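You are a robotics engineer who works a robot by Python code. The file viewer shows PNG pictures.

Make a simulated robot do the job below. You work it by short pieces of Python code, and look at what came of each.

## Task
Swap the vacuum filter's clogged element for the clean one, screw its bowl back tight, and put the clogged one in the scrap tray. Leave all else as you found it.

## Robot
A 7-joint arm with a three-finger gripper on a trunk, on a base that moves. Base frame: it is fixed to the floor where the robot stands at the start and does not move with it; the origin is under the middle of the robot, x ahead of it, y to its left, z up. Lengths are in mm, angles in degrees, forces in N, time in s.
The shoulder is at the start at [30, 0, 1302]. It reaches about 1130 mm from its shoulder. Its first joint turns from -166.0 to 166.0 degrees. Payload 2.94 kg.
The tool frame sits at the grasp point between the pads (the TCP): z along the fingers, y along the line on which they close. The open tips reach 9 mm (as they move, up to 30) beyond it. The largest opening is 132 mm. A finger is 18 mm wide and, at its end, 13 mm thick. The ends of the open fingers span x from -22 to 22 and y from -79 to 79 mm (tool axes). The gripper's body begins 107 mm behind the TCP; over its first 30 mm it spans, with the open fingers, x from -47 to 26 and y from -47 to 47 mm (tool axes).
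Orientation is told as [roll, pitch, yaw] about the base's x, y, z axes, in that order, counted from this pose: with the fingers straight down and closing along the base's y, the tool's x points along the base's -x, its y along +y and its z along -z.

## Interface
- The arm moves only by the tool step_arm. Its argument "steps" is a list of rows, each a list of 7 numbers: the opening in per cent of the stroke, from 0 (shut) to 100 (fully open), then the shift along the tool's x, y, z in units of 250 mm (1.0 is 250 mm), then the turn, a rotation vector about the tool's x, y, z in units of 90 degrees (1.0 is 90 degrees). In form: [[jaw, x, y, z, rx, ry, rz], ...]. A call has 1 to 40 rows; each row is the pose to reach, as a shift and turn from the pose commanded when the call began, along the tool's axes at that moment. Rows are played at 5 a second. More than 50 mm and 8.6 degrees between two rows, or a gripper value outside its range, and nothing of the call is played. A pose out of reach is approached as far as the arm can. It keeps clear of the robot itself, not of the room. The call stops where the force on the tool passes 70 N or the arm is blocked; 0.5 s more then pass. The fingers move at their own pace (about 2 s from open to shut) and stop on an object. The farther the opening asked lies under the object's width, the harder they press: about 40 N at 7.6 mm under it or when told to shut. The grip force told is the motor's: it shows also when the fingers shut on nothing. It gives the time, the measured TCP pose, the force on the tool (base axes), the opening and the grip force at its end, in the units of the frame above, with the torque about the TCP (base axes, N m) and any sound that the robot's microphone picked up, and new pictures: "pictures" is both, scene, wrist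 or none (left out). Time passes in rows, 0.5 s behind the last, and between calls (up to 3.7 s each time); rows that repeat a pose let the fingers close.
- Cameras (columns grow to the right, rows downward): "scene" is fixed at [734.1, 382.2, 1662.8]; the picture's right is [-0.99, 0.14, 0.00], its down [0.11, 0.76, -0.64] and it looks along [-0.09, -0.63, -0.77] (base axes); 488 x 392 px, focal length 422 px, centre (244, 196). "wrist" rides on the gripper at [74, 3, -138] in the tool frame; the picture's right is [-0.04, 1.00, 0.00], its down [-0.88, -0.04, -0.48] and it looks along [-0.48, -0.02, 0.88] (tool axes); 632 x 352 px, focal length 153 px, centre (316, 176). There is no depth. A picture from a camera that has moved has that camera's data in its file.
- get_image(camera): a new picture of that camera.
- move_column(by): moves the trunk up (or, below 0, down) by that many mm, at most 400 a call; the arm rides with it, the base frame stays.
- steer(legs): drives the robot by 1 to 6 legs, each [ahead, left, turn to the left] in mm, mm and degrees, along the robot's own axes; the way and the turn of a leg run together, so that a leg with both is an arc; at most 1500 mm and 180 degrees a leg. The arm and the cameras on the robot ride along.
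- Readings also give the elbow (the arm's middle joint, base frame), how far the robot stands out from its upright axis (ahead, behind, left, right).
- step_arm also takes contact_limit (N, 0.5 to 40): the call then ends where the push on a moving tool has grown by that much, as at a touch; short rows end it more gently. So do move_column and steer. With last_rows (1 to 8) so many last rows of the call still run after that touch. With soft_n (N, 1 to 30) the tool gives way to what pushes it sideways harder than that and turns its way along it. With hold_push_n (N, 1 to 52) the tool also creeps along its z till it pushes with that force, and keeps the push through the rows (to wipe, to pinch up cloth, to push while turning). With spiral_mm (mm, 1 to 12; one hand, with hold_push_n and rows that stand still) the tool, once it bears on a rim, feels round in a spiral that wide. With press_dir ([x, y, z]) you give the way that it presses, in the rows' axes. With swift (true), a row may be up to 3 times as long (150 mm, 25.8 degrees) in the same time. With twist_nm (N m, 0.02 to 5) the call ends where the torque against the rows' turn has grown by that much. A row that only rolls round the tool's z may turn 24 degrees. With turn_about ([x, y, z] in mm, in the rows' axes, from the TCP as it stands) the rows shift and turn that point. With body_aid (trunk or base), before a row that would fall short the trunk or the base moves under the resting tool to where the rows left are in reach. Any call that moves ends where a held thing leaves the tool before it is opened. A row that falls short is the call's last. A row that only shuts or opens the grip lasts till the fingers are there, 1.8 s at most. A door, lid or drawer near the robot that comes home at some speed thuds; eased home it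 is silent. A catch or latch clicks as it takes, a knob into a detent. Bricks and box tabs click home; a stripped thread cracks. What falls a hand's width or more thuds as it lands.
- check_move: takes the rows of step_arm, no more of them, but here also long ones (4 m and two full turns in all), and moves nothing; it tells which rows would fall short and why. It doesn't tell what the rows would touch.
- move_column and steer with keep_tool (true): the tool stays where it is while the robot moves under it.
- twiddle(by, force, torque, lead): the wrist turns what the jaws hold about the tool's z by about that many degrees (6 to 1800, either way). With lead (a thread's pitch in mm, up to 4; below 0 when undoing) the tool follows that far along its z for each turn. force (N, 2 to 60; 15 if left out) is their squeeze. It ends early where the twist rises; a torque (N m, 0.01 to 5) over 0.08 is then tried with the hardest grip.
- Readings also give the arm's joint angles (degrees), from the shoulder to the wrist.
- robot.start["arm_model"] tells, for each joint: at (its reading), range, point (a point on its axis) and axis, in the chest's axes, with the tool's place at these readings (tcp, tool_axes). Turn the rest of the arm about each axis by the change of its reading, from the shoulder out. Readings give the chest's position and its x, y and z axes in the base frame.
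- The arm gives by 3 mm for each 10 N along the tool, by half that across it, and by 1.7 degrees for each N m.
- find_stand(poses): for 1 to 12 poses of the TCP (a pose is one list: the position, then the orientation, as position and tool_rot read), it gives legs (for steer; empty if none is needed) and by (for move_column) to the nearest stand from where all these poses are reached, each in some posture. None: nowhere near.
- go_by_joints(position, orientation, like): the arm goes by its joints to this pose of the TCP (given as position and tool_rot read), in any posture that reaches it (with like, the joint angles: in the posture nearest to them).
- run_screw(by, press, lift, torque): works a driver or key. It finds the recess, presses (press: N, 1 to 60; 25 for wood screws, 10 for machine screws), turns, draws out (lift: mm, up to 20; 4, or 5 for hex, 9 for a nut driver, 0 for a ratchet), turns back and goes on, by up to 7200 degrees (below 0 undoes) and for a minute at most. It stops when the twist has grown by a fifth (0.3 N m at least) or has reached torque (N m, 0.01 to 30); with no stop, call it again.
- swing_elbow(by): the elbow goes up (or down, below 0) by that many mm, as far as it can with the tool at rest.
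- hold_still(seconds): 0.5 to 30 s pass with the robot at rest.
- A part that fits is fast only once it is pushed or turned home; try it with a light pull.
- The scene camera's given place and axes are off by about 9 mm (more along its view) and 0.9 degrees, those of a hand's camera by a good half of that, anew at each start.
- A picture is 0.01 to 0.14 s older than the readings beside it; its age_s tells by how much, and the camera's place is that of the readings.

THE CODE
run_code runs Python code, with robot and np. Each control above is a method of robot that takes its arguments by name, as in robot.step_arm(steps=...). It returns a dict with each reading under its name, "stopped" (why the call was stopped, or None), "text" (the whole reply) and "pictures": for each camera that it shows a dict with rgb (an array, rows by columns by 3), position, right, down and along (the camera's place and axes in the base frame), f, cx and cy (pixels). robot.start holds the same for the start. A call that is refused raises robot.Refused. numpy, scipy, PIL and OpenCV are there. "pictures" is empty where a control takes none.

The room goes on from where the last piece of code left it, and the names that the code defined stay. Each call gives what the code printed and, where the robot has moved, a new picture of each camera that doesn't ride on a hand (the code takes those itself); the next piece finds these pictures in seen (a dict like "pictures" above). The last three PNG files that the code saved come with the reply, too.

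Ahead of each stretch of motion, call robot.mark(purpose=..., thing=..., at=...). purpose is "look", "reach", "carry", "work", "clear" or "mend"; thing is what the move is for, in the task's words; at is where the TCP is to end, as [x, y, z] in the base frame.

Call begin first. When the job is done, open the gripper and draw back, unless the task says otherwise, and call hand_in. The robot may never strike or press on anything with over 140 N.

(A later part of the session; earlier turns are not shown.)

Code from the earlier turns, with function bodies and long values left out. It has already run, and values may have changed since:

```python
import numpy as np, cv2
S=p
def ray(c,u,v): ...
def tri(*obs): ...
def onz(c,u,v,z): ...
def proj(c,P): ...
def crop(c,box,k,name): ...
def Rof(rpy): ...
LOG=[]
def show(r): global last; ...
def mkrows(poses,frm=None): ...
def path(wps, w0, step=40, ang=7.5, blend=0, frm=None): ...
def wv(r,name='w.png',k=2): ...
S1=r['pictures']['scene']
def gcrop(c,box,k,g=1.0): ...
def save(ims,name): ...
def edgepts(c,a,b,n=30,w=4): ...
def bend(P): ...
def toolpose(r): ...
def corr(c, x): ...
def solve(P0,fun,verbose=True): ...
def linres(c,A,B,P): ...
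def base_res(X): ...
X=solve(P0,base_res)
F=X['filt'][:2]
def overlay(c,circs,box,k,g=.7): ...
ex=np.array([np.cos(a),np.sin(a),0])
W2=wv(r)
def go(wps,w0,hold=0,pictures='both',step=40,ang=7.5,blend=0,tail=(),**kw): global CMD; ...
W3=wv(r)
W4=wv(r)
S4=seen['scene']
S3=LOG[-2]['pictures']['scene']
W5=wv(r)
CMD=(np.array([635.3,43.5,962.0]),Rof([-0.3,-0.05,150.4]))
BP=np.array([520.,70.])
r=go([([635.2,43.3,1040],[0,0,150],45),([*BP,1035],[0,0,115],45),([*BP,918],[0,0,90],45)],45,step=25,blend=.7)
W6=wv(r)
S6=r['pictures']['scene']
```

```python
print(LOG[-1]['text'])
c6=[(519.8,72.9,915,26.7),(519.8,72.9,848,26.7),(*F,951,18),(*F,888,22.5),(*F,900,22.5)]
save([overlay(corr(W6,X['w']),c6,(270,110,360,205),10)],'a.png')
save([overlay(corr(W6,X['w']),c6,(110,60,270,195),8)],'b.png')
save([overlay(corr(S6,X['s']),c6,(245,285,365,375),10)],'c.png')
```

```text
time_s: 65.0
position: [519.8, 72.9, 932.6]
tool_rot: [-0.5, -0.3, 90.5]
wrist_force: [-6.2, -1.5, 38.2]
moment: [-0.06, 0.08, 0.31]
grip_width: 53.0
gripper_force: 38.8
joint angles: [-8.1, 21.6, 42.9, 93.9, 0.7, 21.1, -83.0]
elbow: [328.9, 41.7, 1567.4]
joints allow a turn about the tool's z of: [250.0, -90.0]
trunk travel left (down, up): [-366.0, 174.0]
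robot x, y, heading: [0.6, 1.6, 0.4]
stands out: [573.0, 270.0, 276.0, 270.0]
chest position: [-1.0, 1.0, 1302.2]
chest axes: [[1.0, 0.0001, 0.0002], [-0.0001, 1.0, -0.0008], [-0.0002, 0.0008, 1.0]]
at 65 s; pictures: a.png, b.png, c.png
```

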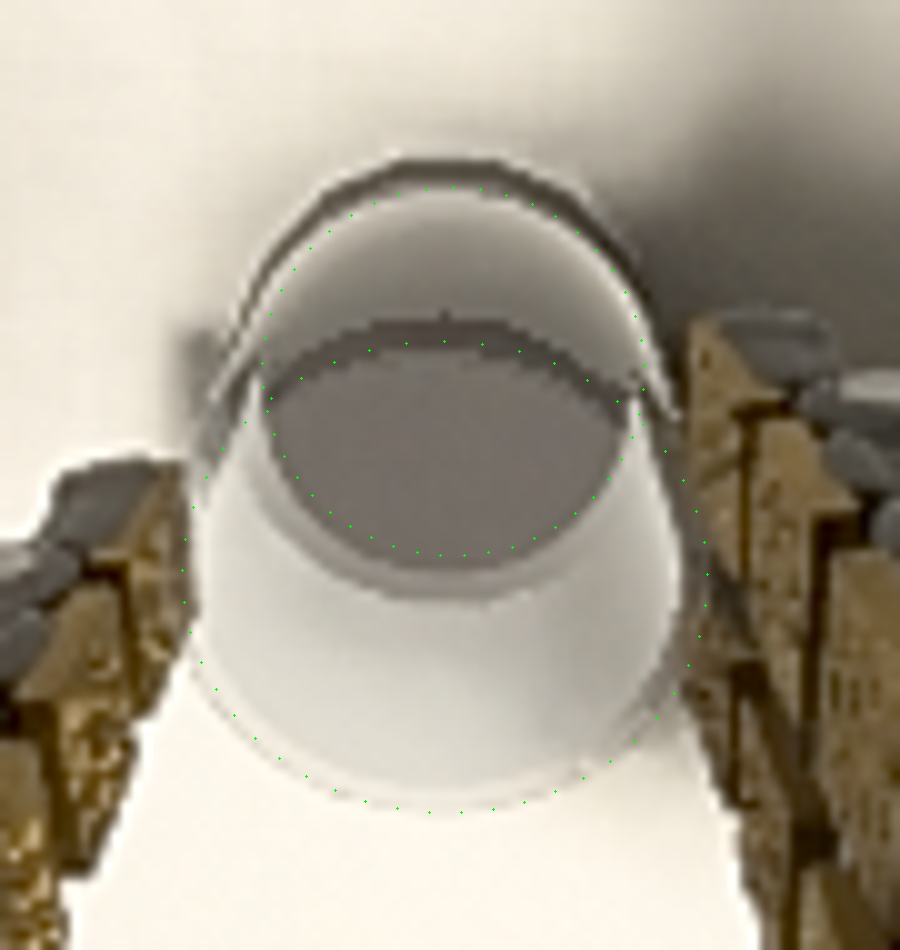

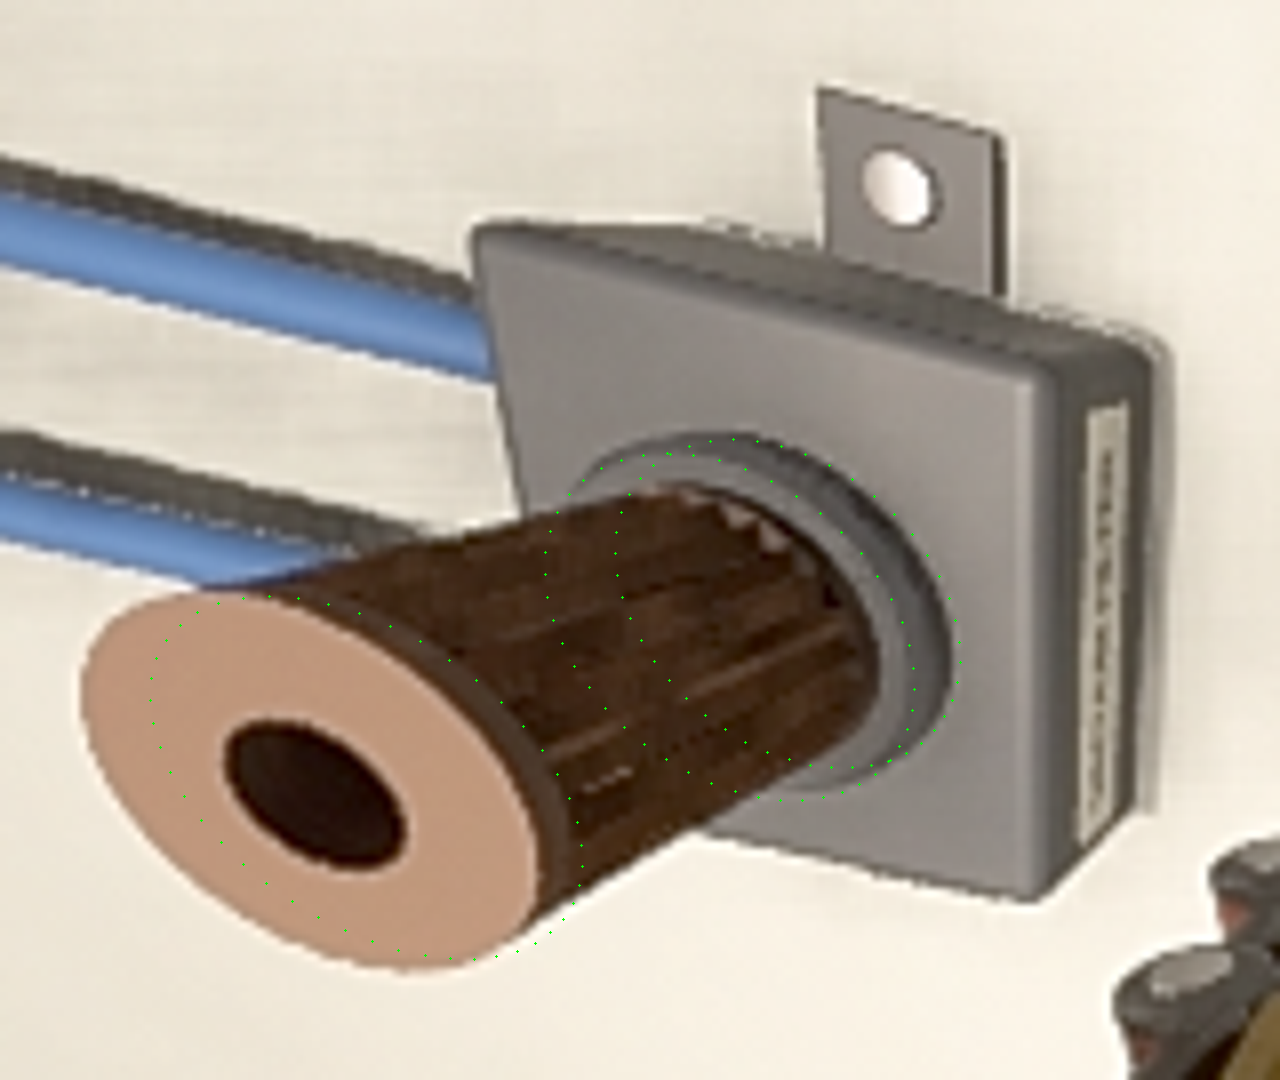

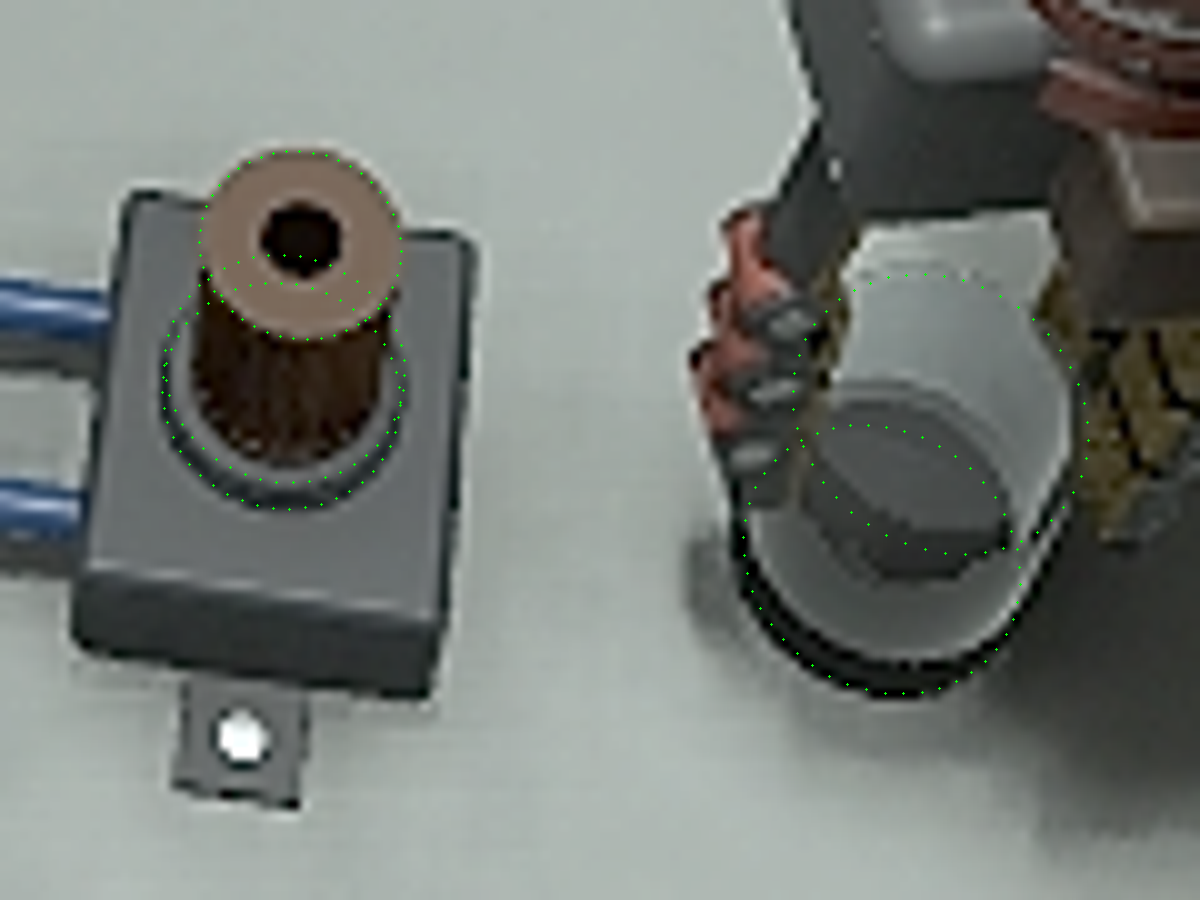

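```python
EX={2:dict(c=W2,sm=(278.6,136.0),el=(314.7,177.5),ed={'back':[((105,244.8),(185,255.5)),((305,272),(378,282))],'pos':[((628,114),(458,267))]}),
 3:dict(c=W3,sm=(278.0,136.7),el=(313.6,180.3),ed={}),
 4:dict(c=W4,sm=(279.6,135.7),el=(313,176),ed={}),
 5:dict(c=W5,sm=(348.9,132.9),sp=(283.2,151.9),el=(313,171.6),ed={'pos':[((4,97),(181,255))],'front':[((260,245),(345,228)),((412,215),(490,199.5))]}),
 6:dict(c=W6,sp=(222.5,83.6),el=(149.7,159.5),ed={'back':[((3,155),(86,261))],'neg':[((95,267),(205,282))],'front':[((438,4),(380,135)),((345,217),(312,290))]})}
for k,v in EX.items():
    v['E']=[(n,edgepts(v['c'],a,b,8,3)) for n,l in v['ed'].items() for a,b in l]
    print(k,[(n,bend(P)[:2]) for n,P in v['E']])
def res2(X):
    R=base_res(X)
    bx,by,z,a,D,Wd=X['tab'];a=np.radians(a);ex=np.array([np.cos(a),np.sin(a),0]);ey=np.array([-ex[1],ex[0],0]);ez=np.array([0,0,1.]);B=np.array([bx,by,z]);A=B+ex*D;C=B+ey*Wd;Dd=A+ey*Wd
    ed=dict(front=(B,C),neg=(A,B),back=(A,Dd),pos=(C,Dd))
    fx,fy,zt,hs,zs=X['filt'];Fp=np.array([fx,fy,z])
    for k,v in EX.items():
        e=X['e%d'%k];c=corr(corr(v['c'],X['w']),np.r_[e,0]);R.append(e/[.9,.9,.7,.25,.25,.25])
        for n,P in (('sm',Fp-ey*hs+ez*zs),('sp',Fp+ey*hs+ez*zs),('el',[fx,fy,zt]),('cl',X['clean'])):
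            if n in v: R.append((proj(c,P)-v[n])/.5)
        for n,P in v['E']: R.append(linres(c,*ed[n],P[[0,1,-2,-1]])/.5)
    return R
P1=dict(X);P1.update({'e%d'%k:np.zeros(6) for k in EX})
X2=solve(P1,res2)
```

```text
2 [('back', (np.float64(0.04), np.float64(0.09))), ('back', (np.float64(0.12), np.float64(0.09))), ('pos', (np.float64(0.01), np.float64(0.05)))]
3 []
4 []
5 [('pos', (np.float64(-0.01), np.float64(0.03))), ('front', (np.float64(-0.01), np.float64(0.07))), ('front', (np.float64(-0.17), np.float64(0.06)))]
6 [('back', (np.float64(0.0), np.float64(0.02))), ('neg', (np.float64(-1.68), np.float64(0.59))), ('front', (np.float64(-0.65), np.float64(0.19))), ('front', (np.float64(-0.06), np.float64(0.04)))]
cost 4407.220790984246 199
s [ 0.29  5.48 25.09  1.58 -0.07 -0.65  1.74] +- [3.2 3.9 9.6 0.2 0.2 0.2 1.1]
w [  1.46   5.02  58.17   2.92  -0.37   0.21 -12.71] +- [0.3 1.1 5.4 0.3 0.1 0.2 1.5]
e0 [ 0.29  1.84  5.48 -0.26 -0.39  0.11] +- [1.4 1.6 2.5 0.2 0.3 0.2]
tab [ 330.59 -291.65  842.2   -16.01  508.11  801.65] +- [1.6 1.5 3.3 0.2 2.6 3.7]
clean [ 843.28 -170.55  897.51] +- [2.3 2.1 3.5]
filt [630.68  42.88 960.4   47.32  21.51] +- [1.  0.5 3.  0.8 2.8]
t1 [ 687.46 -331.25  884.64] +- [2.1 2.7 3.5]
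t2 [ 570.16 -295.59  884.54] +- [1.7 2.4 3.5]
tip [54.38  7.02  7.38] +- [1.8 2.  0.4]
e2 [-0.45 -0.05 -2.87 -0.01  0.25  0.24] +- [0.5 0.5 1.  0.1 0.1 0.2]
e3 [-1.05  0.36 -0.19  0.05 -0.15  0.02] +- [0.6 0.5 0.7 0.2 0.2 0.2]
e4 [ 0.45 -0.59  0.05  0.08  0.12  0.05] +- [0.6 0.6 0.7 0.2 0.2 0.2]
e5 [ 2.14  4.4   0.34 -0.26  0.38 -0.25] +- [0.8 1.7 0.7 0.2 0.2 0.1]
e6 [-1.5200e+00  3.6490e+01  2.7881e+02  1.0371e+02 -3.4470e+01 -2.6000e-01] +- [ 1.3 12.   5.1  0.8  0.5  0.3]
at 65 s; pictures: none, as the robot has not moved
```

```python
EX[6]=dict(c=W6,sm=(222.5,83.6),el=(149.7,159.5),ed={'back':[((3,155),(86,261))],'pos':[((95,267),(195,280)),((250,288),(305,295))],'front':[((438,4),(390,114)),((345,217),(312,290))]})
v=EX[6];v['E']=[(n,edgepts(v['c'],a,b,8,3)) for n,l in v['ed'].items() for a,b in l]
print([(n,bend(P)[:2]) for n,P in v['E']])
X2=solve(P1,res2)
```

```text
[('back', (np.float64(0.0), np.float64(0.02))), ('pos', (np.float64(-0.2), np.float64(0.05))), ('pos', (np.float64(-0.06), np.float64(0.02))), ('front', (np.float64(0.05), np.float64(0.02))), ('front', (np.float64(-0.06), np.float64(0.04)))]
cost 14.386310991525948 203
s [ 0.27 -0.08  8.68  1.25 -0.54 -0.79  0.8 ] +- [3.  3.5 7.7 0.2 0.2 0.1 0.9]
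w [ 1.000e+00  1.000e-02  1.754e+01  1.900e-01  1.000e-01 -1.800e-01
 -2.300e-01] +- [0.3 1.  2.2 0.1 0.1 0.1 0.4]
e0 [ 0.27  0.3   0.43  0.02 -0.06  0.12] +- [1.3 1.3 1.3 0.2 0.2 0.1]
tab [ 334.97 -288.92  847.53  -15.6   517.65  799.7 ] +- [1.1 1.3 2.4 0.1 2.  2.9]
clean [ 854.19 -165.47  903.58] +- [1.5 1.4 2.7]
filt [634.38  43.09 953.29  52.22   6.74] +- [0.5 0.4 2.3 0.4 1. ]
t1 [ 694.89 -326.6   892.73] +- [1.7 2.3 2.7]
t2 [ 574.24 -292.62  892.7 ] +- [1.4 2.1 2.7]
tip [65.98  6.95  8.6 ] +- [0.6 2.  0.3]
e2 [ 0.4   0.48  0.37  0.04 -0.12  0.13] +- [0.6 0.5 0.6 0.1 0.1 0.1]
e3 [-0.43  0.27  0.06 -0.11 -0.08 -0.04] +- [0.6 0.6 0.7 0.2 0.2 0.2]
e4 [ 0.82 -0.07 -0.04  0.05  0.14  0.02] +- [0.7 0.6 0.7 0.2 0.2 0.2]
e5 [ 0.8  -0.25 -0.1   0.02 -0.03 -0.01] +- [0.7 0.7 0.6 0.1 0.1 0.1]
e6 [0.51 0.17 0.4  0.02 0.02 0.08] +- [0.6 0.6 0.5 0.1 0.1 0.1]
at 65 s; pictures: none, as the robot has not moved
```

```python
X=X2;F=X['filt'][:2].copy()
robot.mark(purpose='clear',thing="vacuum filter's bowl",at=[520,72,931])
T=(np.array([520,71.5,931.]),Rof([0,0,90]))
r=show(robot.step_arm(steps=mkrows([(*T,45),(*T,72)],CMD),pictures='both'));CMD=T
W7=wv(r);S7=r['pictures']['scene']
if r['grip_width']>66 and not r['stopped']:
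    robot.mark(purpose='reach',thing="clogged element",at=[*F,945])
    r=go([([520,71.5,1008],[0,0,80],72),([*F,1008],[0,0,50],66),([*F,945],[0,0,45],58)],72,step=25,blend=.7)
    W8=wv(r);S8=r['pictures']['scene']
    save([overlay(corr(W8,X['w']),[(*F,953.3,18)],(246,110,386,250),7)],'a.png')
```

```text
{'stopped': None, 'time_s': 66.0, 'position': [518.2, 72.9, 930.1], 'tool_rot': [-0.3, -0.2, 89.8], 'wrist_force': [0.0, 0.3, 0.3], 'moment': [-0.02, -0.01, -0.03], 'grip_width': 72.6, 'gripper_force': 0.0, 'joint angles': [-8.2, 20.8, 43.2, 94.8, 0.5, 20.6, -82.0]}
["joints allow a turn about the tool's z of: [250.0, -90.0]"]
{'stopped': None, 'time_s': 69.1, 'position': [632.7, 44.5, 943.6], 'tool_rot': [0.0, -0.4, 44.9], 'wrist_force': [0.1, -0.3, 0.4], 'moment': [-0.01, -0.02, 0.0], 'grip_width': 58.3, 'gripper_force': 0.0, 'joint angles': [-4.0, 31.5, 35.6, 80.3, 0.5, 32.0, -41.4]}
["joints allow a turn about the tool's z of: [210.0, -130.0]"]
at 69 s; pictures: scene, w.png, a.png
```

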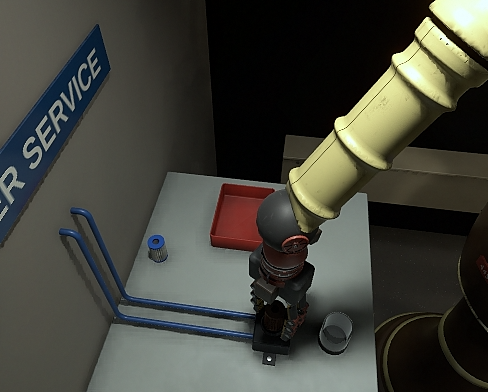

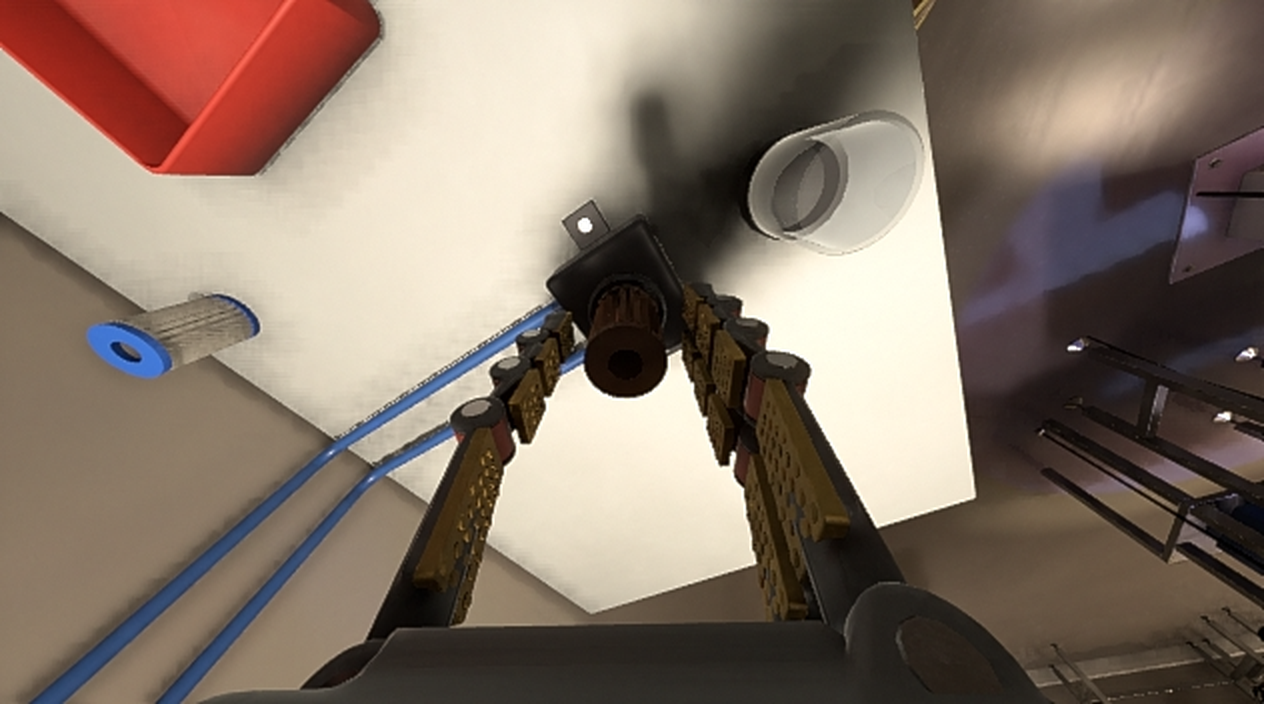

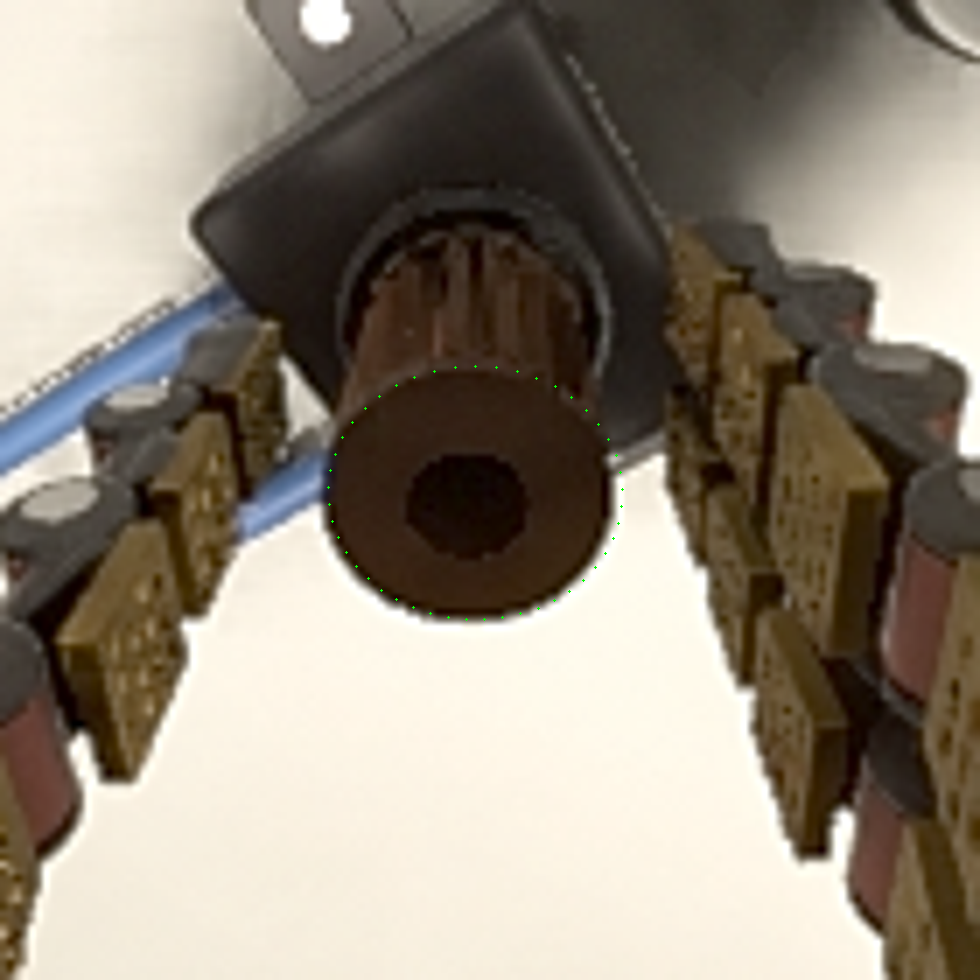

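```python
CMD=(np.array([632.7,44.5,943.9]),Rof([-0.1,-0.25,44.9]))
robot.mark(purpose='reach',thing="clogged element",at=[*F,944])
T=(np.array([634.4,43.1,944.]),Rof([0,0,45]))
r=show(robot.step_arm(steps=mkrows([(*T,46),(*T,29)],CMD),pictures='both'));CMD=T
W9=wv(r);r9=r
robot.mark(purpose='work',thing="clogged element",at=[*F,984])
r=go([([634.4,43.1,984],[0,0,45],29)],29,step=6)
W10=wv(r);S10=r['pictures']['scene']
save([gcrop(c,(266,105,366,215),7,.55) for c in (W9,W10)],'a.png')
save([gcrop(S10,(240,270,360,380),8,.5)],'b.png')
```

```text
{'stopped': None, 'time_s': 70.3, 'position': [635.7, 43.4, 944.6], 'tool_rot': [0.0, -0.3, 45.1], 'wrist_force': [0.0, -0.4, 1.6], 'moment': [0.0, 0.0, 0.0], 'grip_width': 35.0, 'gripper_force': 22.9, 'joint angles': [-3.9, 31.8, 35.3, 79.9, 0.4, 32.6, -41.4]}
["joints allow a turn about the tool's z of: [210.0, -130.0]"]
{'stopped': None, 'time_s': 72.4, 'position': [635.3, 43.3, 985.5], 'tool_rot': [0.0, -0.2, 45.1], 'wrist_force': [0.8, 0.1, 0.4], 'moment': [0.02, 0.02, -0.05], 'grip_width': 35.0, 'gripper_force': 22.6, 'joint angles': [-3.9, 28.0, 34.1, 81.7, 0.3, 35.7, -41.3]}
["joints allow a turn about the tool's z of: [210.0, -130.0]"]
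at 72 s; pictures: scene, w.png, a.png, b.png
```

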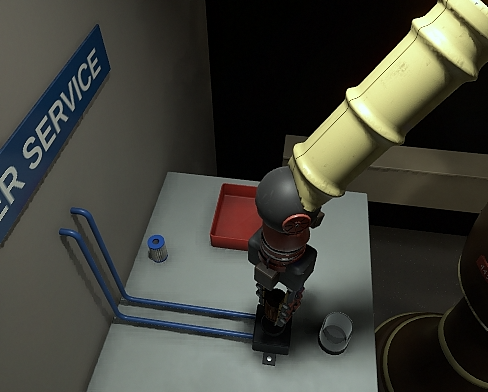

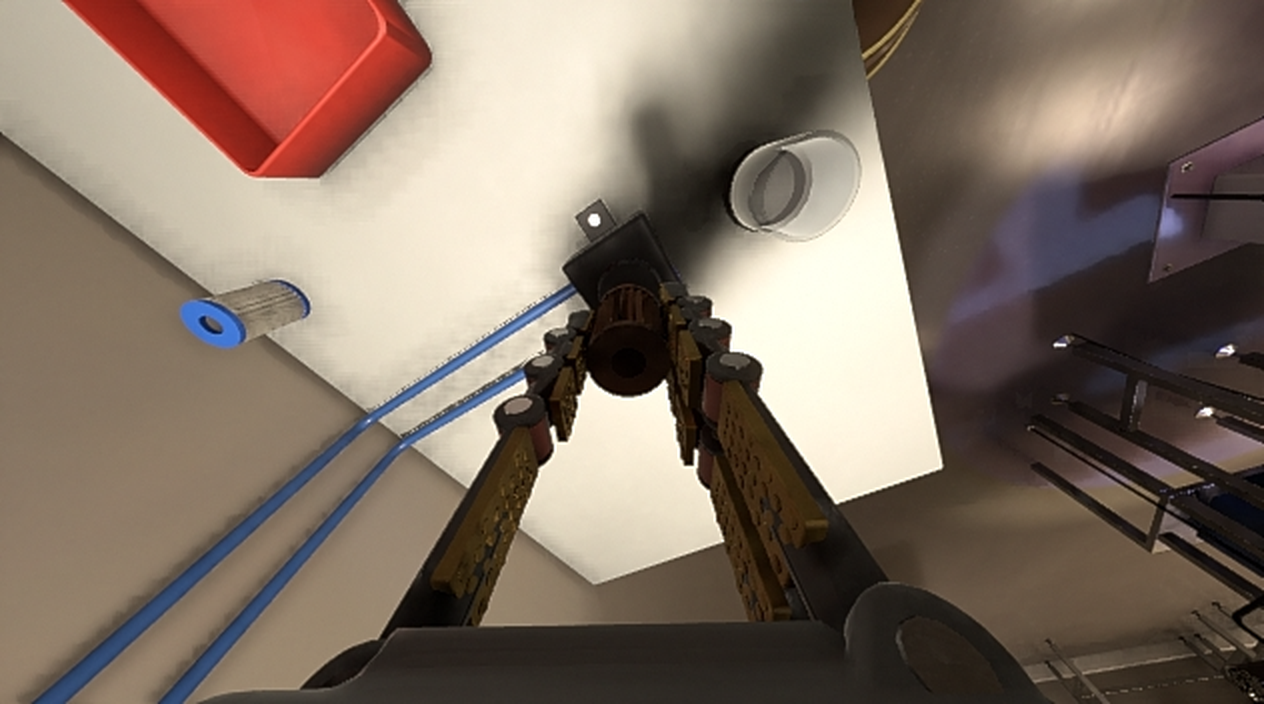

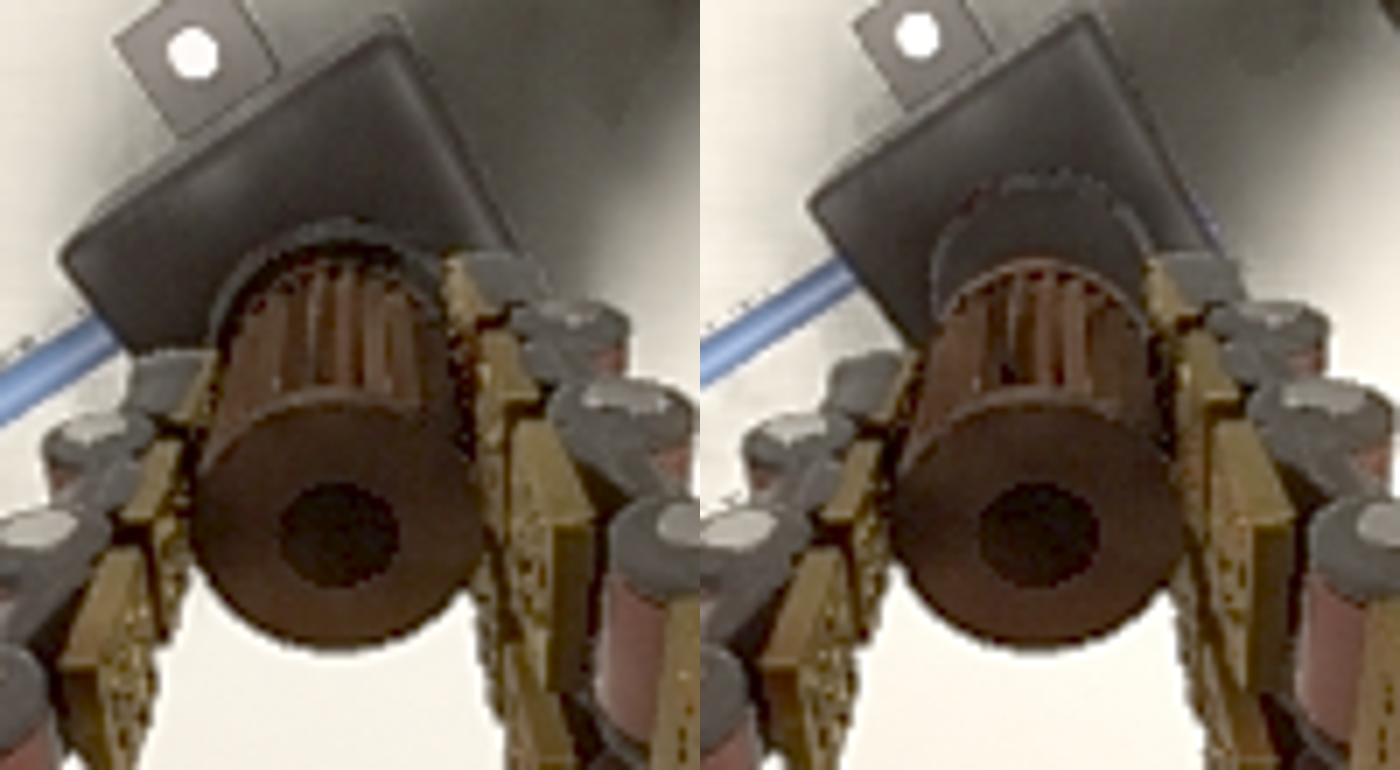

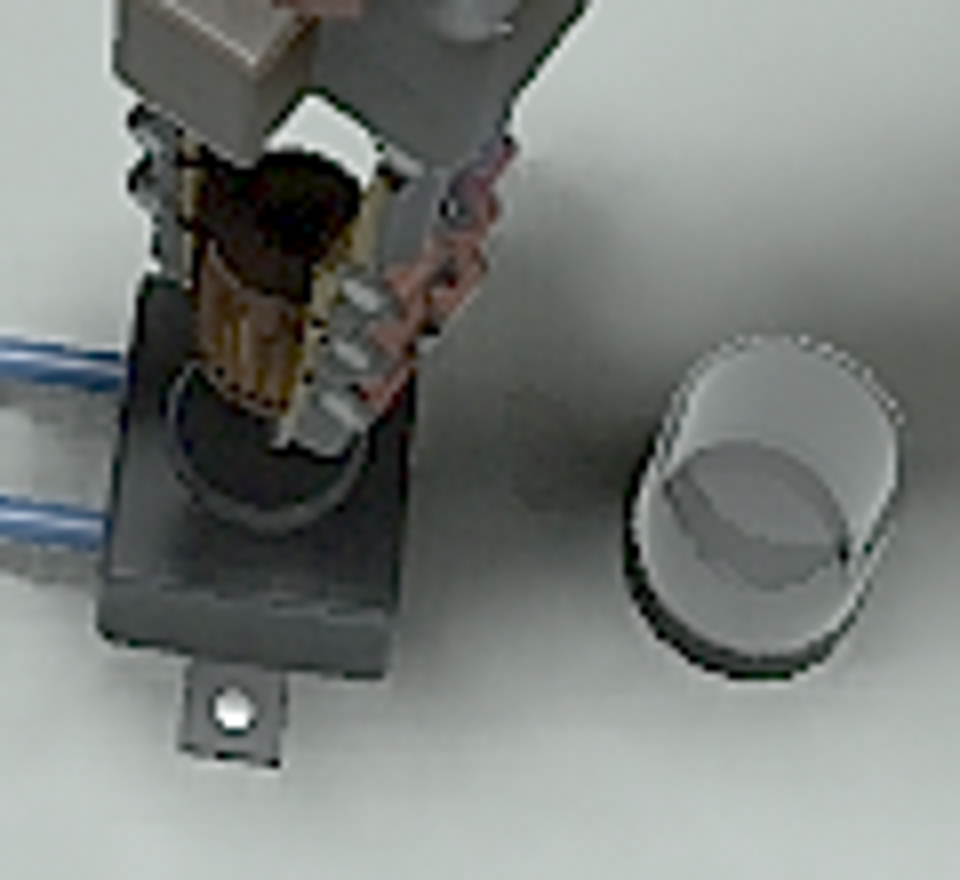

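```python
CMD=(np.array([635.1,43.3,984.7]),Rof([0,-0.15,45.05]))
PK=np.array([695.,-78.])
robot.mark(purpose='carry',thing="clogged element",at=[*PK,895])
r=go([([635,43.2,1018],[0,0,45],29),([*PK,985],[0,0,22],29),([*PK,905],[0,0,15],29)],29,step=25,blend=.6)
W11=wv(r);S11=r['pictures']['scene']
r=go([([*PK,889],[0,0,15],29)],29,step=2.5,contact_limit=3)
W12=wv(r);S12=r['pictures']['scene']
save([gcrop(S12,(240,270,360,380),8,.5)],'b.png')
save([gcrop(W12,(430,0,632,160),6,.6)],'a.png')
```

```text
{'stopped': None, 'time_s': 76.2, 'position': [696.3, -78.2, 903.7], 'tool_rot': [0.1, 0.5, 15.0], 'wrist_force': [-0.2, -0.1, 0.6], 'moment': [0.04, -0.01, 0.0], 'grip_width': 35.0, 'gripper_force': 23.2, 'joint angles': [6.8, 43.9, 31.0, 67.8, 0.0, 37.4, -21.7]}
["joints allow a turn about the tool's z of: [190.0, -150.0]"]
{'stopped': "stopped in row 7: the force on the tool changed by as much as was asked; the commanded pose now lies on the row's line, as far along as the tool got", 'time_s': 78.2, 'position': [696.3, -77.2, 894.1], 'tool_rot': [0.1, 0.5, 15.0], 'wrist_force': [-0.1, 0.7, 0.8], 'moment': [0.03, -0.01, -0.03], 'grip_width': 35.0, 'gripper_force': 22.8, 'joint angles': [6.7, 44.9, 31.1, 67.2, 0.0, 36.9, -21.7]}
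["joints allow a turn about the tool's z of: [190.0, -150.0]", "stopped in row 7: the force on the tool changed by as much as was asked; the commanded pose now lies on the row's line, as far along as the tool got"]
at 78 s; pictures: scene, w.png, b.png, a.png
```

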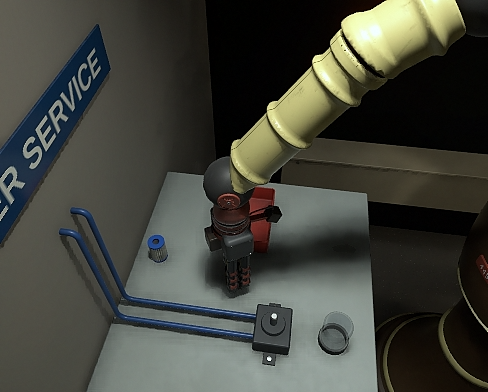

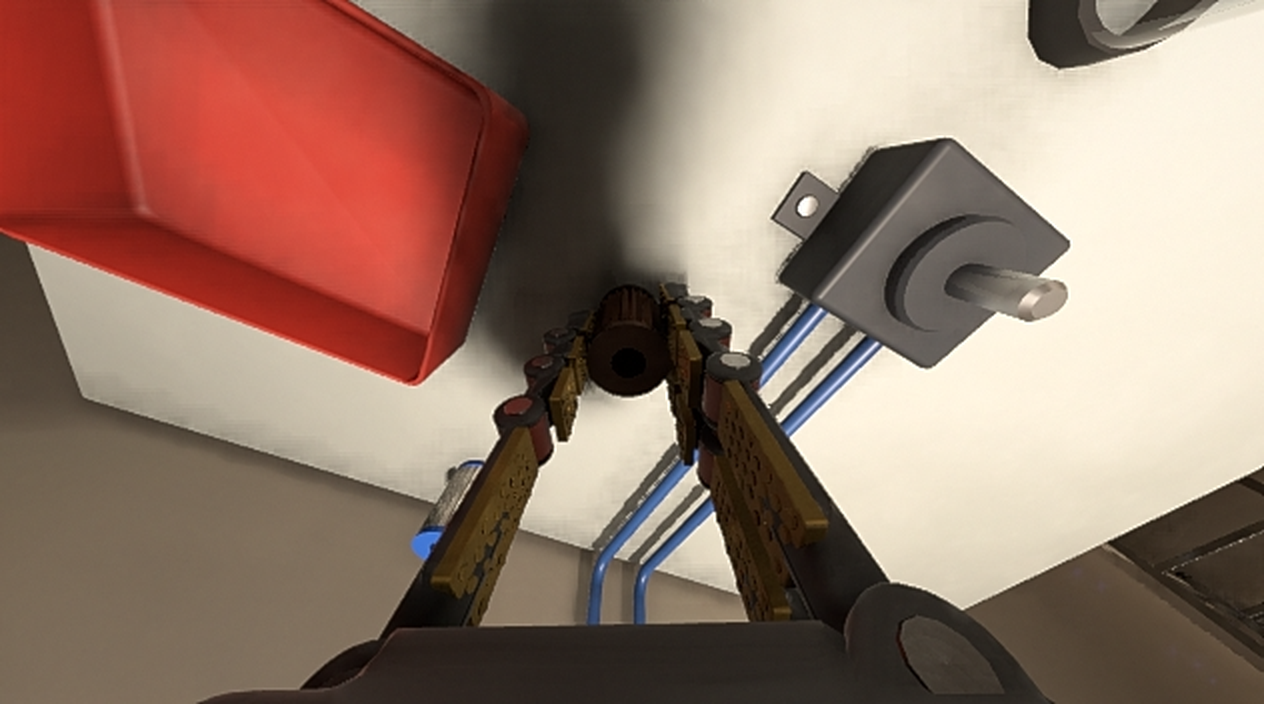

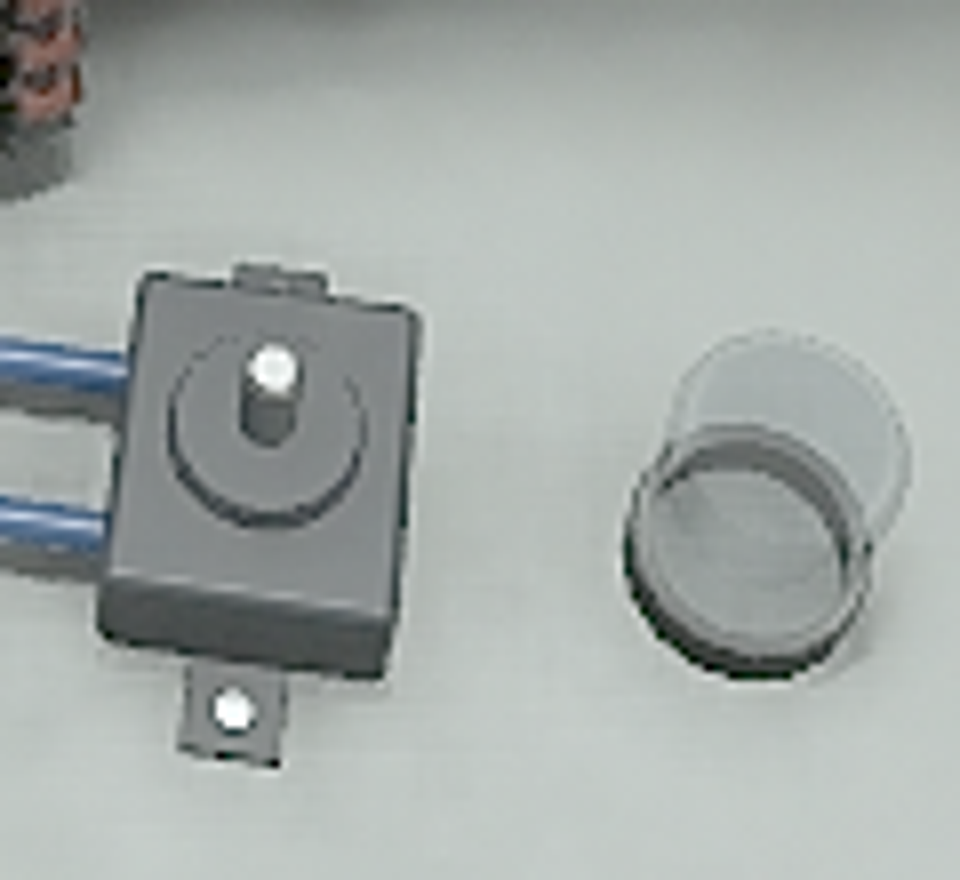

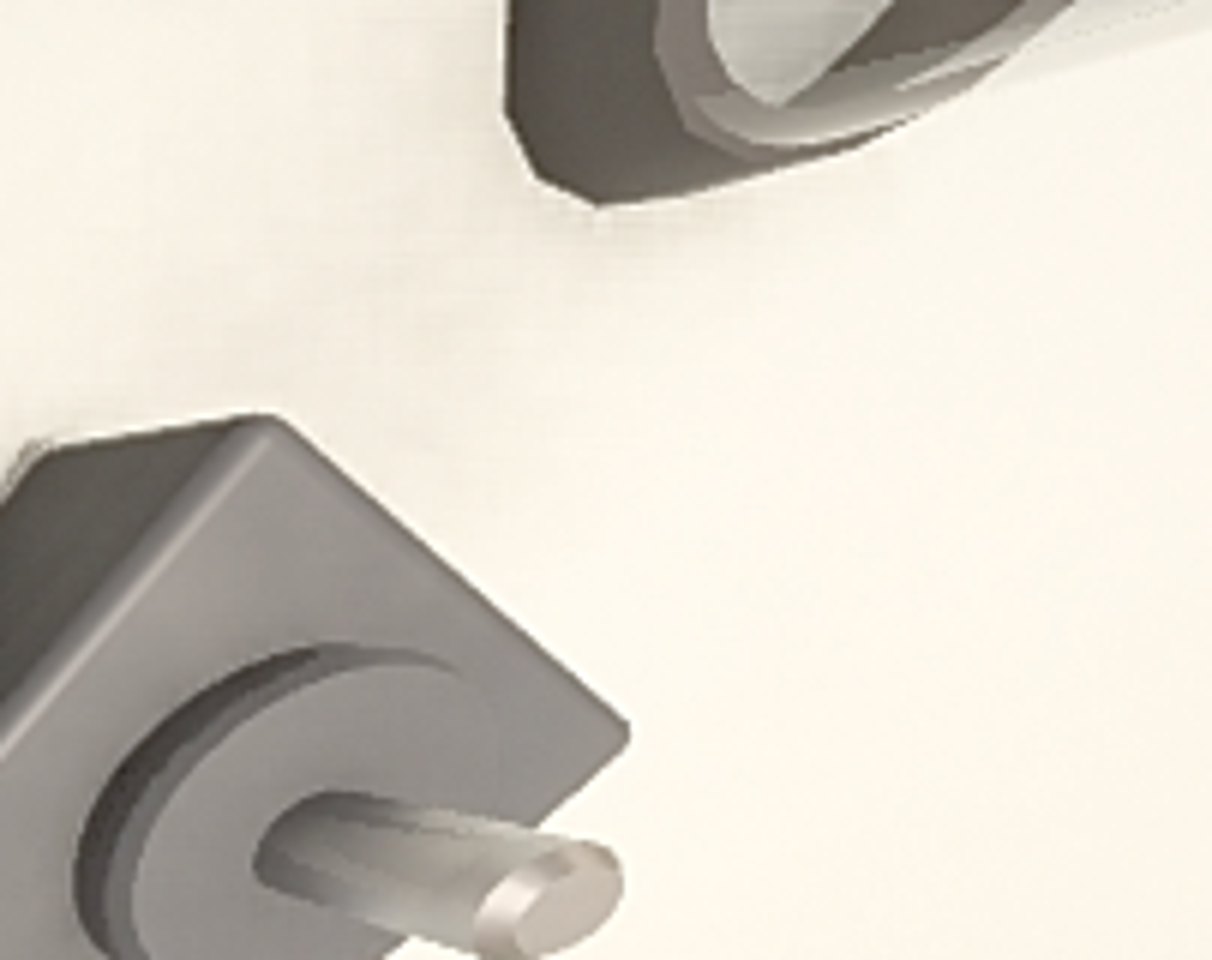

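```python
save([gcrop(W8,(35,135,140,200),7),gcrop(W10,(80,125,165,190),7)],'a.png')
save([gcrop(W12,(380,75,545,190),7)],'b.png')
def addv(k,**v):
    v.setdefault('ed',{});v['E']=[(n,edgepts(v['c'],a,b,8,3)) for n,l in v['ed'].items() for a,b in l];EX[k]=v
    print(k,[(n,bend(P)[:2]) for n,P in v['E']])
addv(8,c=W8,sm=(246+325/7,110+18/7),el=(246+468/7,110+504/7),cl=(62.7,175.7),ed={'back':[((3,108),(60,146)),((250,274),(290,302))],'front':[((458,10),(486,240))],'pos':[((300,305),(372,284))]})
addv(10,c=W10,sm=(266+218/7,105+34/7),cl=(105.3,162),ed={'back':[((3,68),(90,137))],'front':[((428,10),(470,228))],'pos':[((303,290),(357,273))]})
addv(12,c=W12,sm=(403.3,102.5),ed={'back':[((48,201),(205,247))],'neg':[((15,128),(39,194))],'pos':[((490,301),(625,237))]})
P1=dict(X);P1.update({'e%d'%k:np.zeros(6) for k in EX})
X=solve(P1,res2);F=X['filt'][:2].copy()
cw=lambda k:corr(corr(EX[k]['c'],X['w']),np.r_[X['e%d'%k],0])
s=corr(S,X['s'])
print('post top',tri((cw(12),430+570/6,910/6),(s,240+273/8,270+368/8)))
CMD=(np.array([695.6,-77.7,894.1]),Rof([0.05,0.2,15]))
ct=X['clean'];G=np.r_[ct[:2],894.5]-1*ex;OR=[0,-6,-15.6]
wps=[([695.6,-77.7,958],[0,0,10],56),([G[0]-3,G[1]+1,955],OR,58),(G,OR,58)]
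print(robot.check_move(steps=path(wps,56,step=25,blend=.7,frm=CMD))['text'])
```

```text
8 [('back', (np.float64(-0.12), np.float64(0.02))), ('back', (np.float64(-0.04), np.float64(0.02))), ('front', (np.float64(1.19), np.float64(0.35))), ('pos', (np.float64(-0.06), np.float64(0.02)))]
10 [('back', (np.float64(-0.06), np.float64(0.04))), ('front', (np.float64(0.15), np.float64(0.14))), ('pos', (np.float64(-0.02), np.float64(0.02)))]
12 [('back', (np.float64(0.05), np.float64(0.07))), ('neg', (np.float64(0.09), np.float64(0.02))), ('pos', (np.float64(0.02), np.float64(0.04)))]
cost 21.363693619020438 273
s [ 0.26 -0.16  9.58  1.25 -0.53 -0.76  0.75] +- [2.9 3.4 7.6 0.2 0.2 0.1 0.8]
w [ 1.11  0.03 17.96  0.2   0.06 -0.14 -0.29] +- [0.3 1.  2.2 0.1 0.1 0.1 0.4]
e0 [ 0.53  0.36  0.48  0.03 -0.03  0.13] +- [1.3 1.3 1.3 0.2 0.2 0.1]
tab [ 335.13 -288.53  847.66  -15.64  517.4   798.67] +- [1.  1.2 2.4 0.1 1.7 2.5]
clean [ 853.97 -165.66  903.5 ] +- [1.4 1.2 2.4]
filt [634.38  42.9  953.2   52.24   6.66] +- [0.5 0.4 2.2 0.3 0.9]
t1 [ 694.67 -326.55  892.76] +- [1.7 2.3 2.7]
t2 [ 574.1  -292.47  892.73] +- [1.3 2.  2.7]
tip [65.82  6.95  8.58] +- [0.5 2.  0.3]
e2 [ 0.24  0.46  0.21  0.02 -0.13  0.15] +- [0.5 0.5 0.5 0.1 0.1 0.1]
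e3 [-0.56  0.26  0.06 -0.11 -0.1  -0.04] +- [0.6 0.6 0.7 0.2 0.2 0.2]
e4 [ 0.7  -0.09 -0.04  0.06  0.12  0.02] +- [0.7 0.6 0.7 0.2 0.2 0.2]
e5 [ 0.89 -0.33 -0.19  0.02 -0.01 -0.01] +- [0.7 0.7 0.6 0.1 0.1 0.1]
e6 [0.4  0.06 0.22 0.04 0.02 0.08] +- [0.6 0.5 0.5 0.1 0.1 0.1]
e8 [ 0.63 -0.48  0.98 -0.01 -0.05 -0.03] +- [0.5 0.5 0.4 0.1 0.1 0.1]
e10 [ 0.18  0.79 -0.23 -0.03 -0.08  0.04] +- [0.7 0.7 0.4 0.1 0.1 0.1]
e12 [-0.16  0.26  0.19  0.05 -0.11  0.15] +- [0.7 0.6 0.5 0.1 0.1 0.1]
post top (array([634.8,  43.1, 926.1]), [0.1, 0.1])
every row is in reach
at 78 s; pictures: scene, a.png, b.png
```

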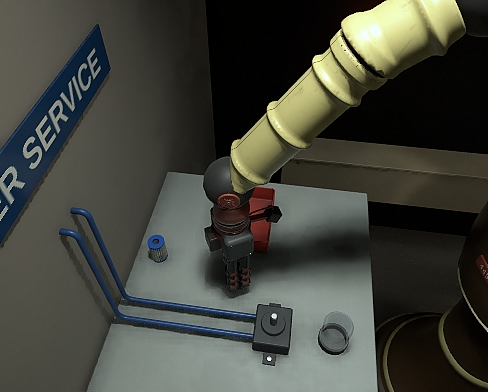

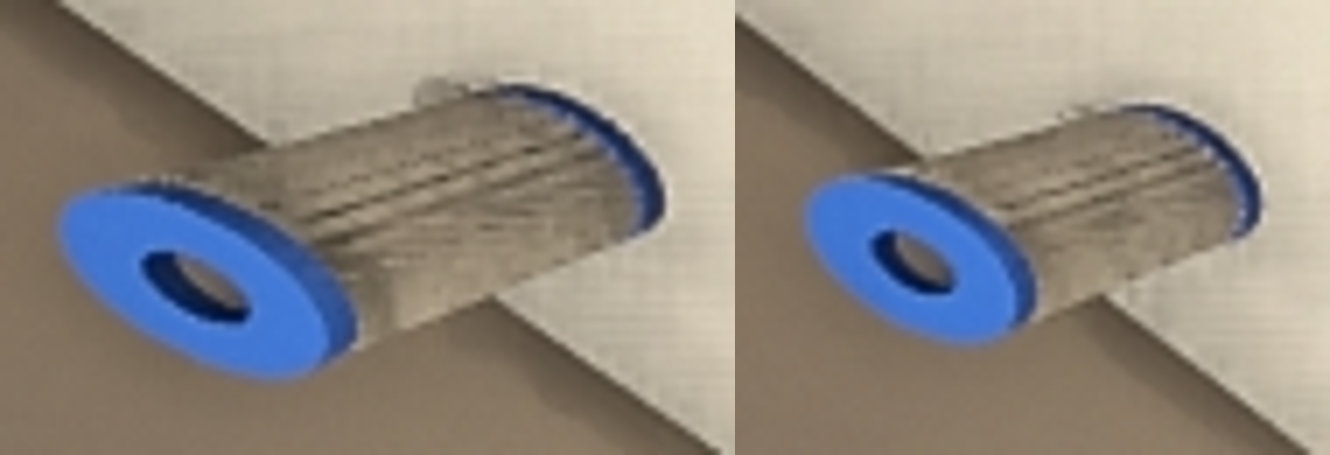

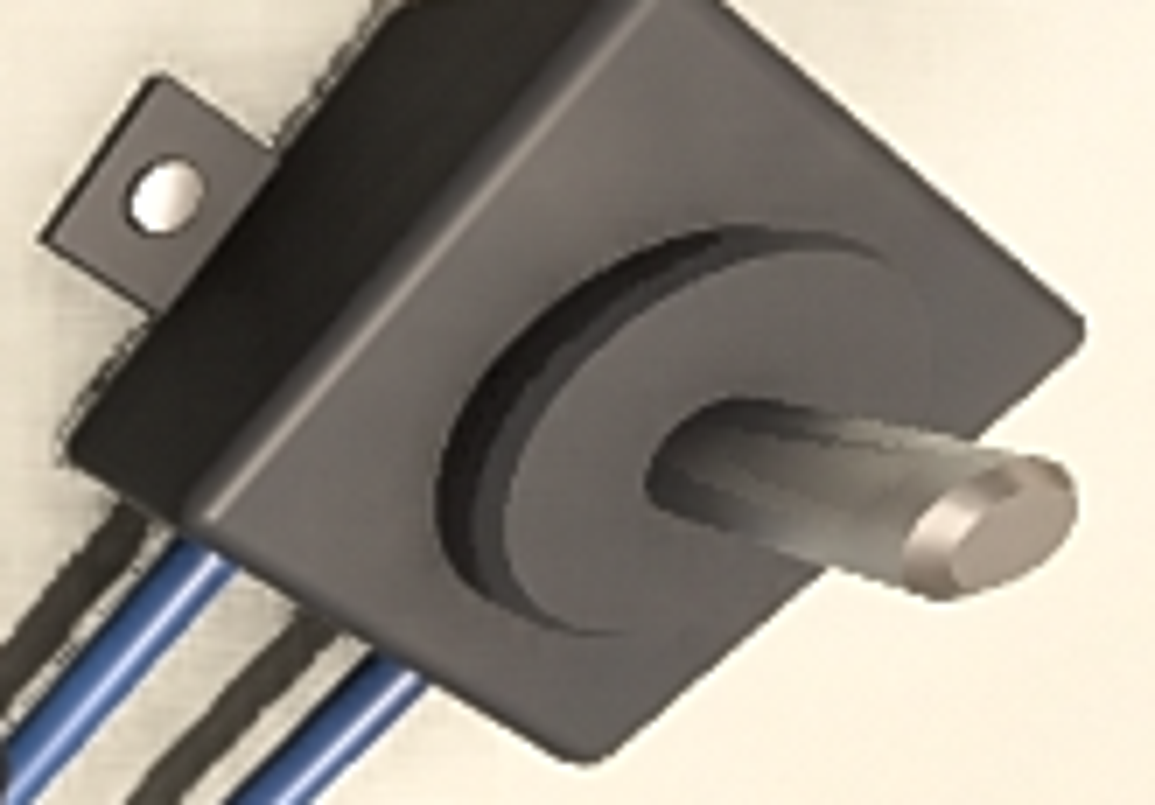

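```python
robot.mark(purpose='clear',thing="clogged element",at=[695.6,-77.7,894.1])
r=show(robot.step_arm(steps=[[56/132*100,0,0,0,0,0,0]],pictures='none'))
if r['grip_width']>50:
    robot.mark(purpose='reach',thing="clean element",at=[float(v) for v in G])
    r=go(wps,56,step=25,blend=.7)
    W13=wv(r);S13=r['pictures']['scene'];r13=r
    save([overlay(corr(W13,X['w']),[(*ct,18),(*ct,7),(ct[0],ct[1],847.6,18)],(256,105,376,225),8)],'a.png')
```

```text
{'stopped': None, 'time_s': 79.1, 'position': [696.9, -78.5, 895.5], 'tool_rot': [-0.2, 0.1, 14.9], 'wrist_force': [-0.4, -0.3, 0.2], 'moment': [0.02, 0.01, -0.03], 'grip_width': 55.4, 'gripper_force': 0.0, 'joint angles': [6.8, 44.6, 31.3, 67.5, 0.0, 36.3, -21.6]}
['mean force: [-0.1, -0.11, 0.03]', "joints allow a turn about the tool's z of: [190.0, -150.0]"]
{'stopped': None, 'time_s': 83.2, 'position': [852.9, -167.2, 897.0], 'tool_rot': [0.1, -6.1, -15.5], 'wrist_force': [-0.4, 0.2, -0.9], 'moment': [-0.02, 0.0, 0.01], 'grip_width': 55.4, 'gripper_force': 0.1, 'joint angles': [11.4, 69.0, 15.4, 39.0, -0.4, 50.1, 4.2]}
["joints allow a turn about the tool's z of: [160.0, -170.0]"]
at 83 s; pictures: scene, w.png, a.png
```

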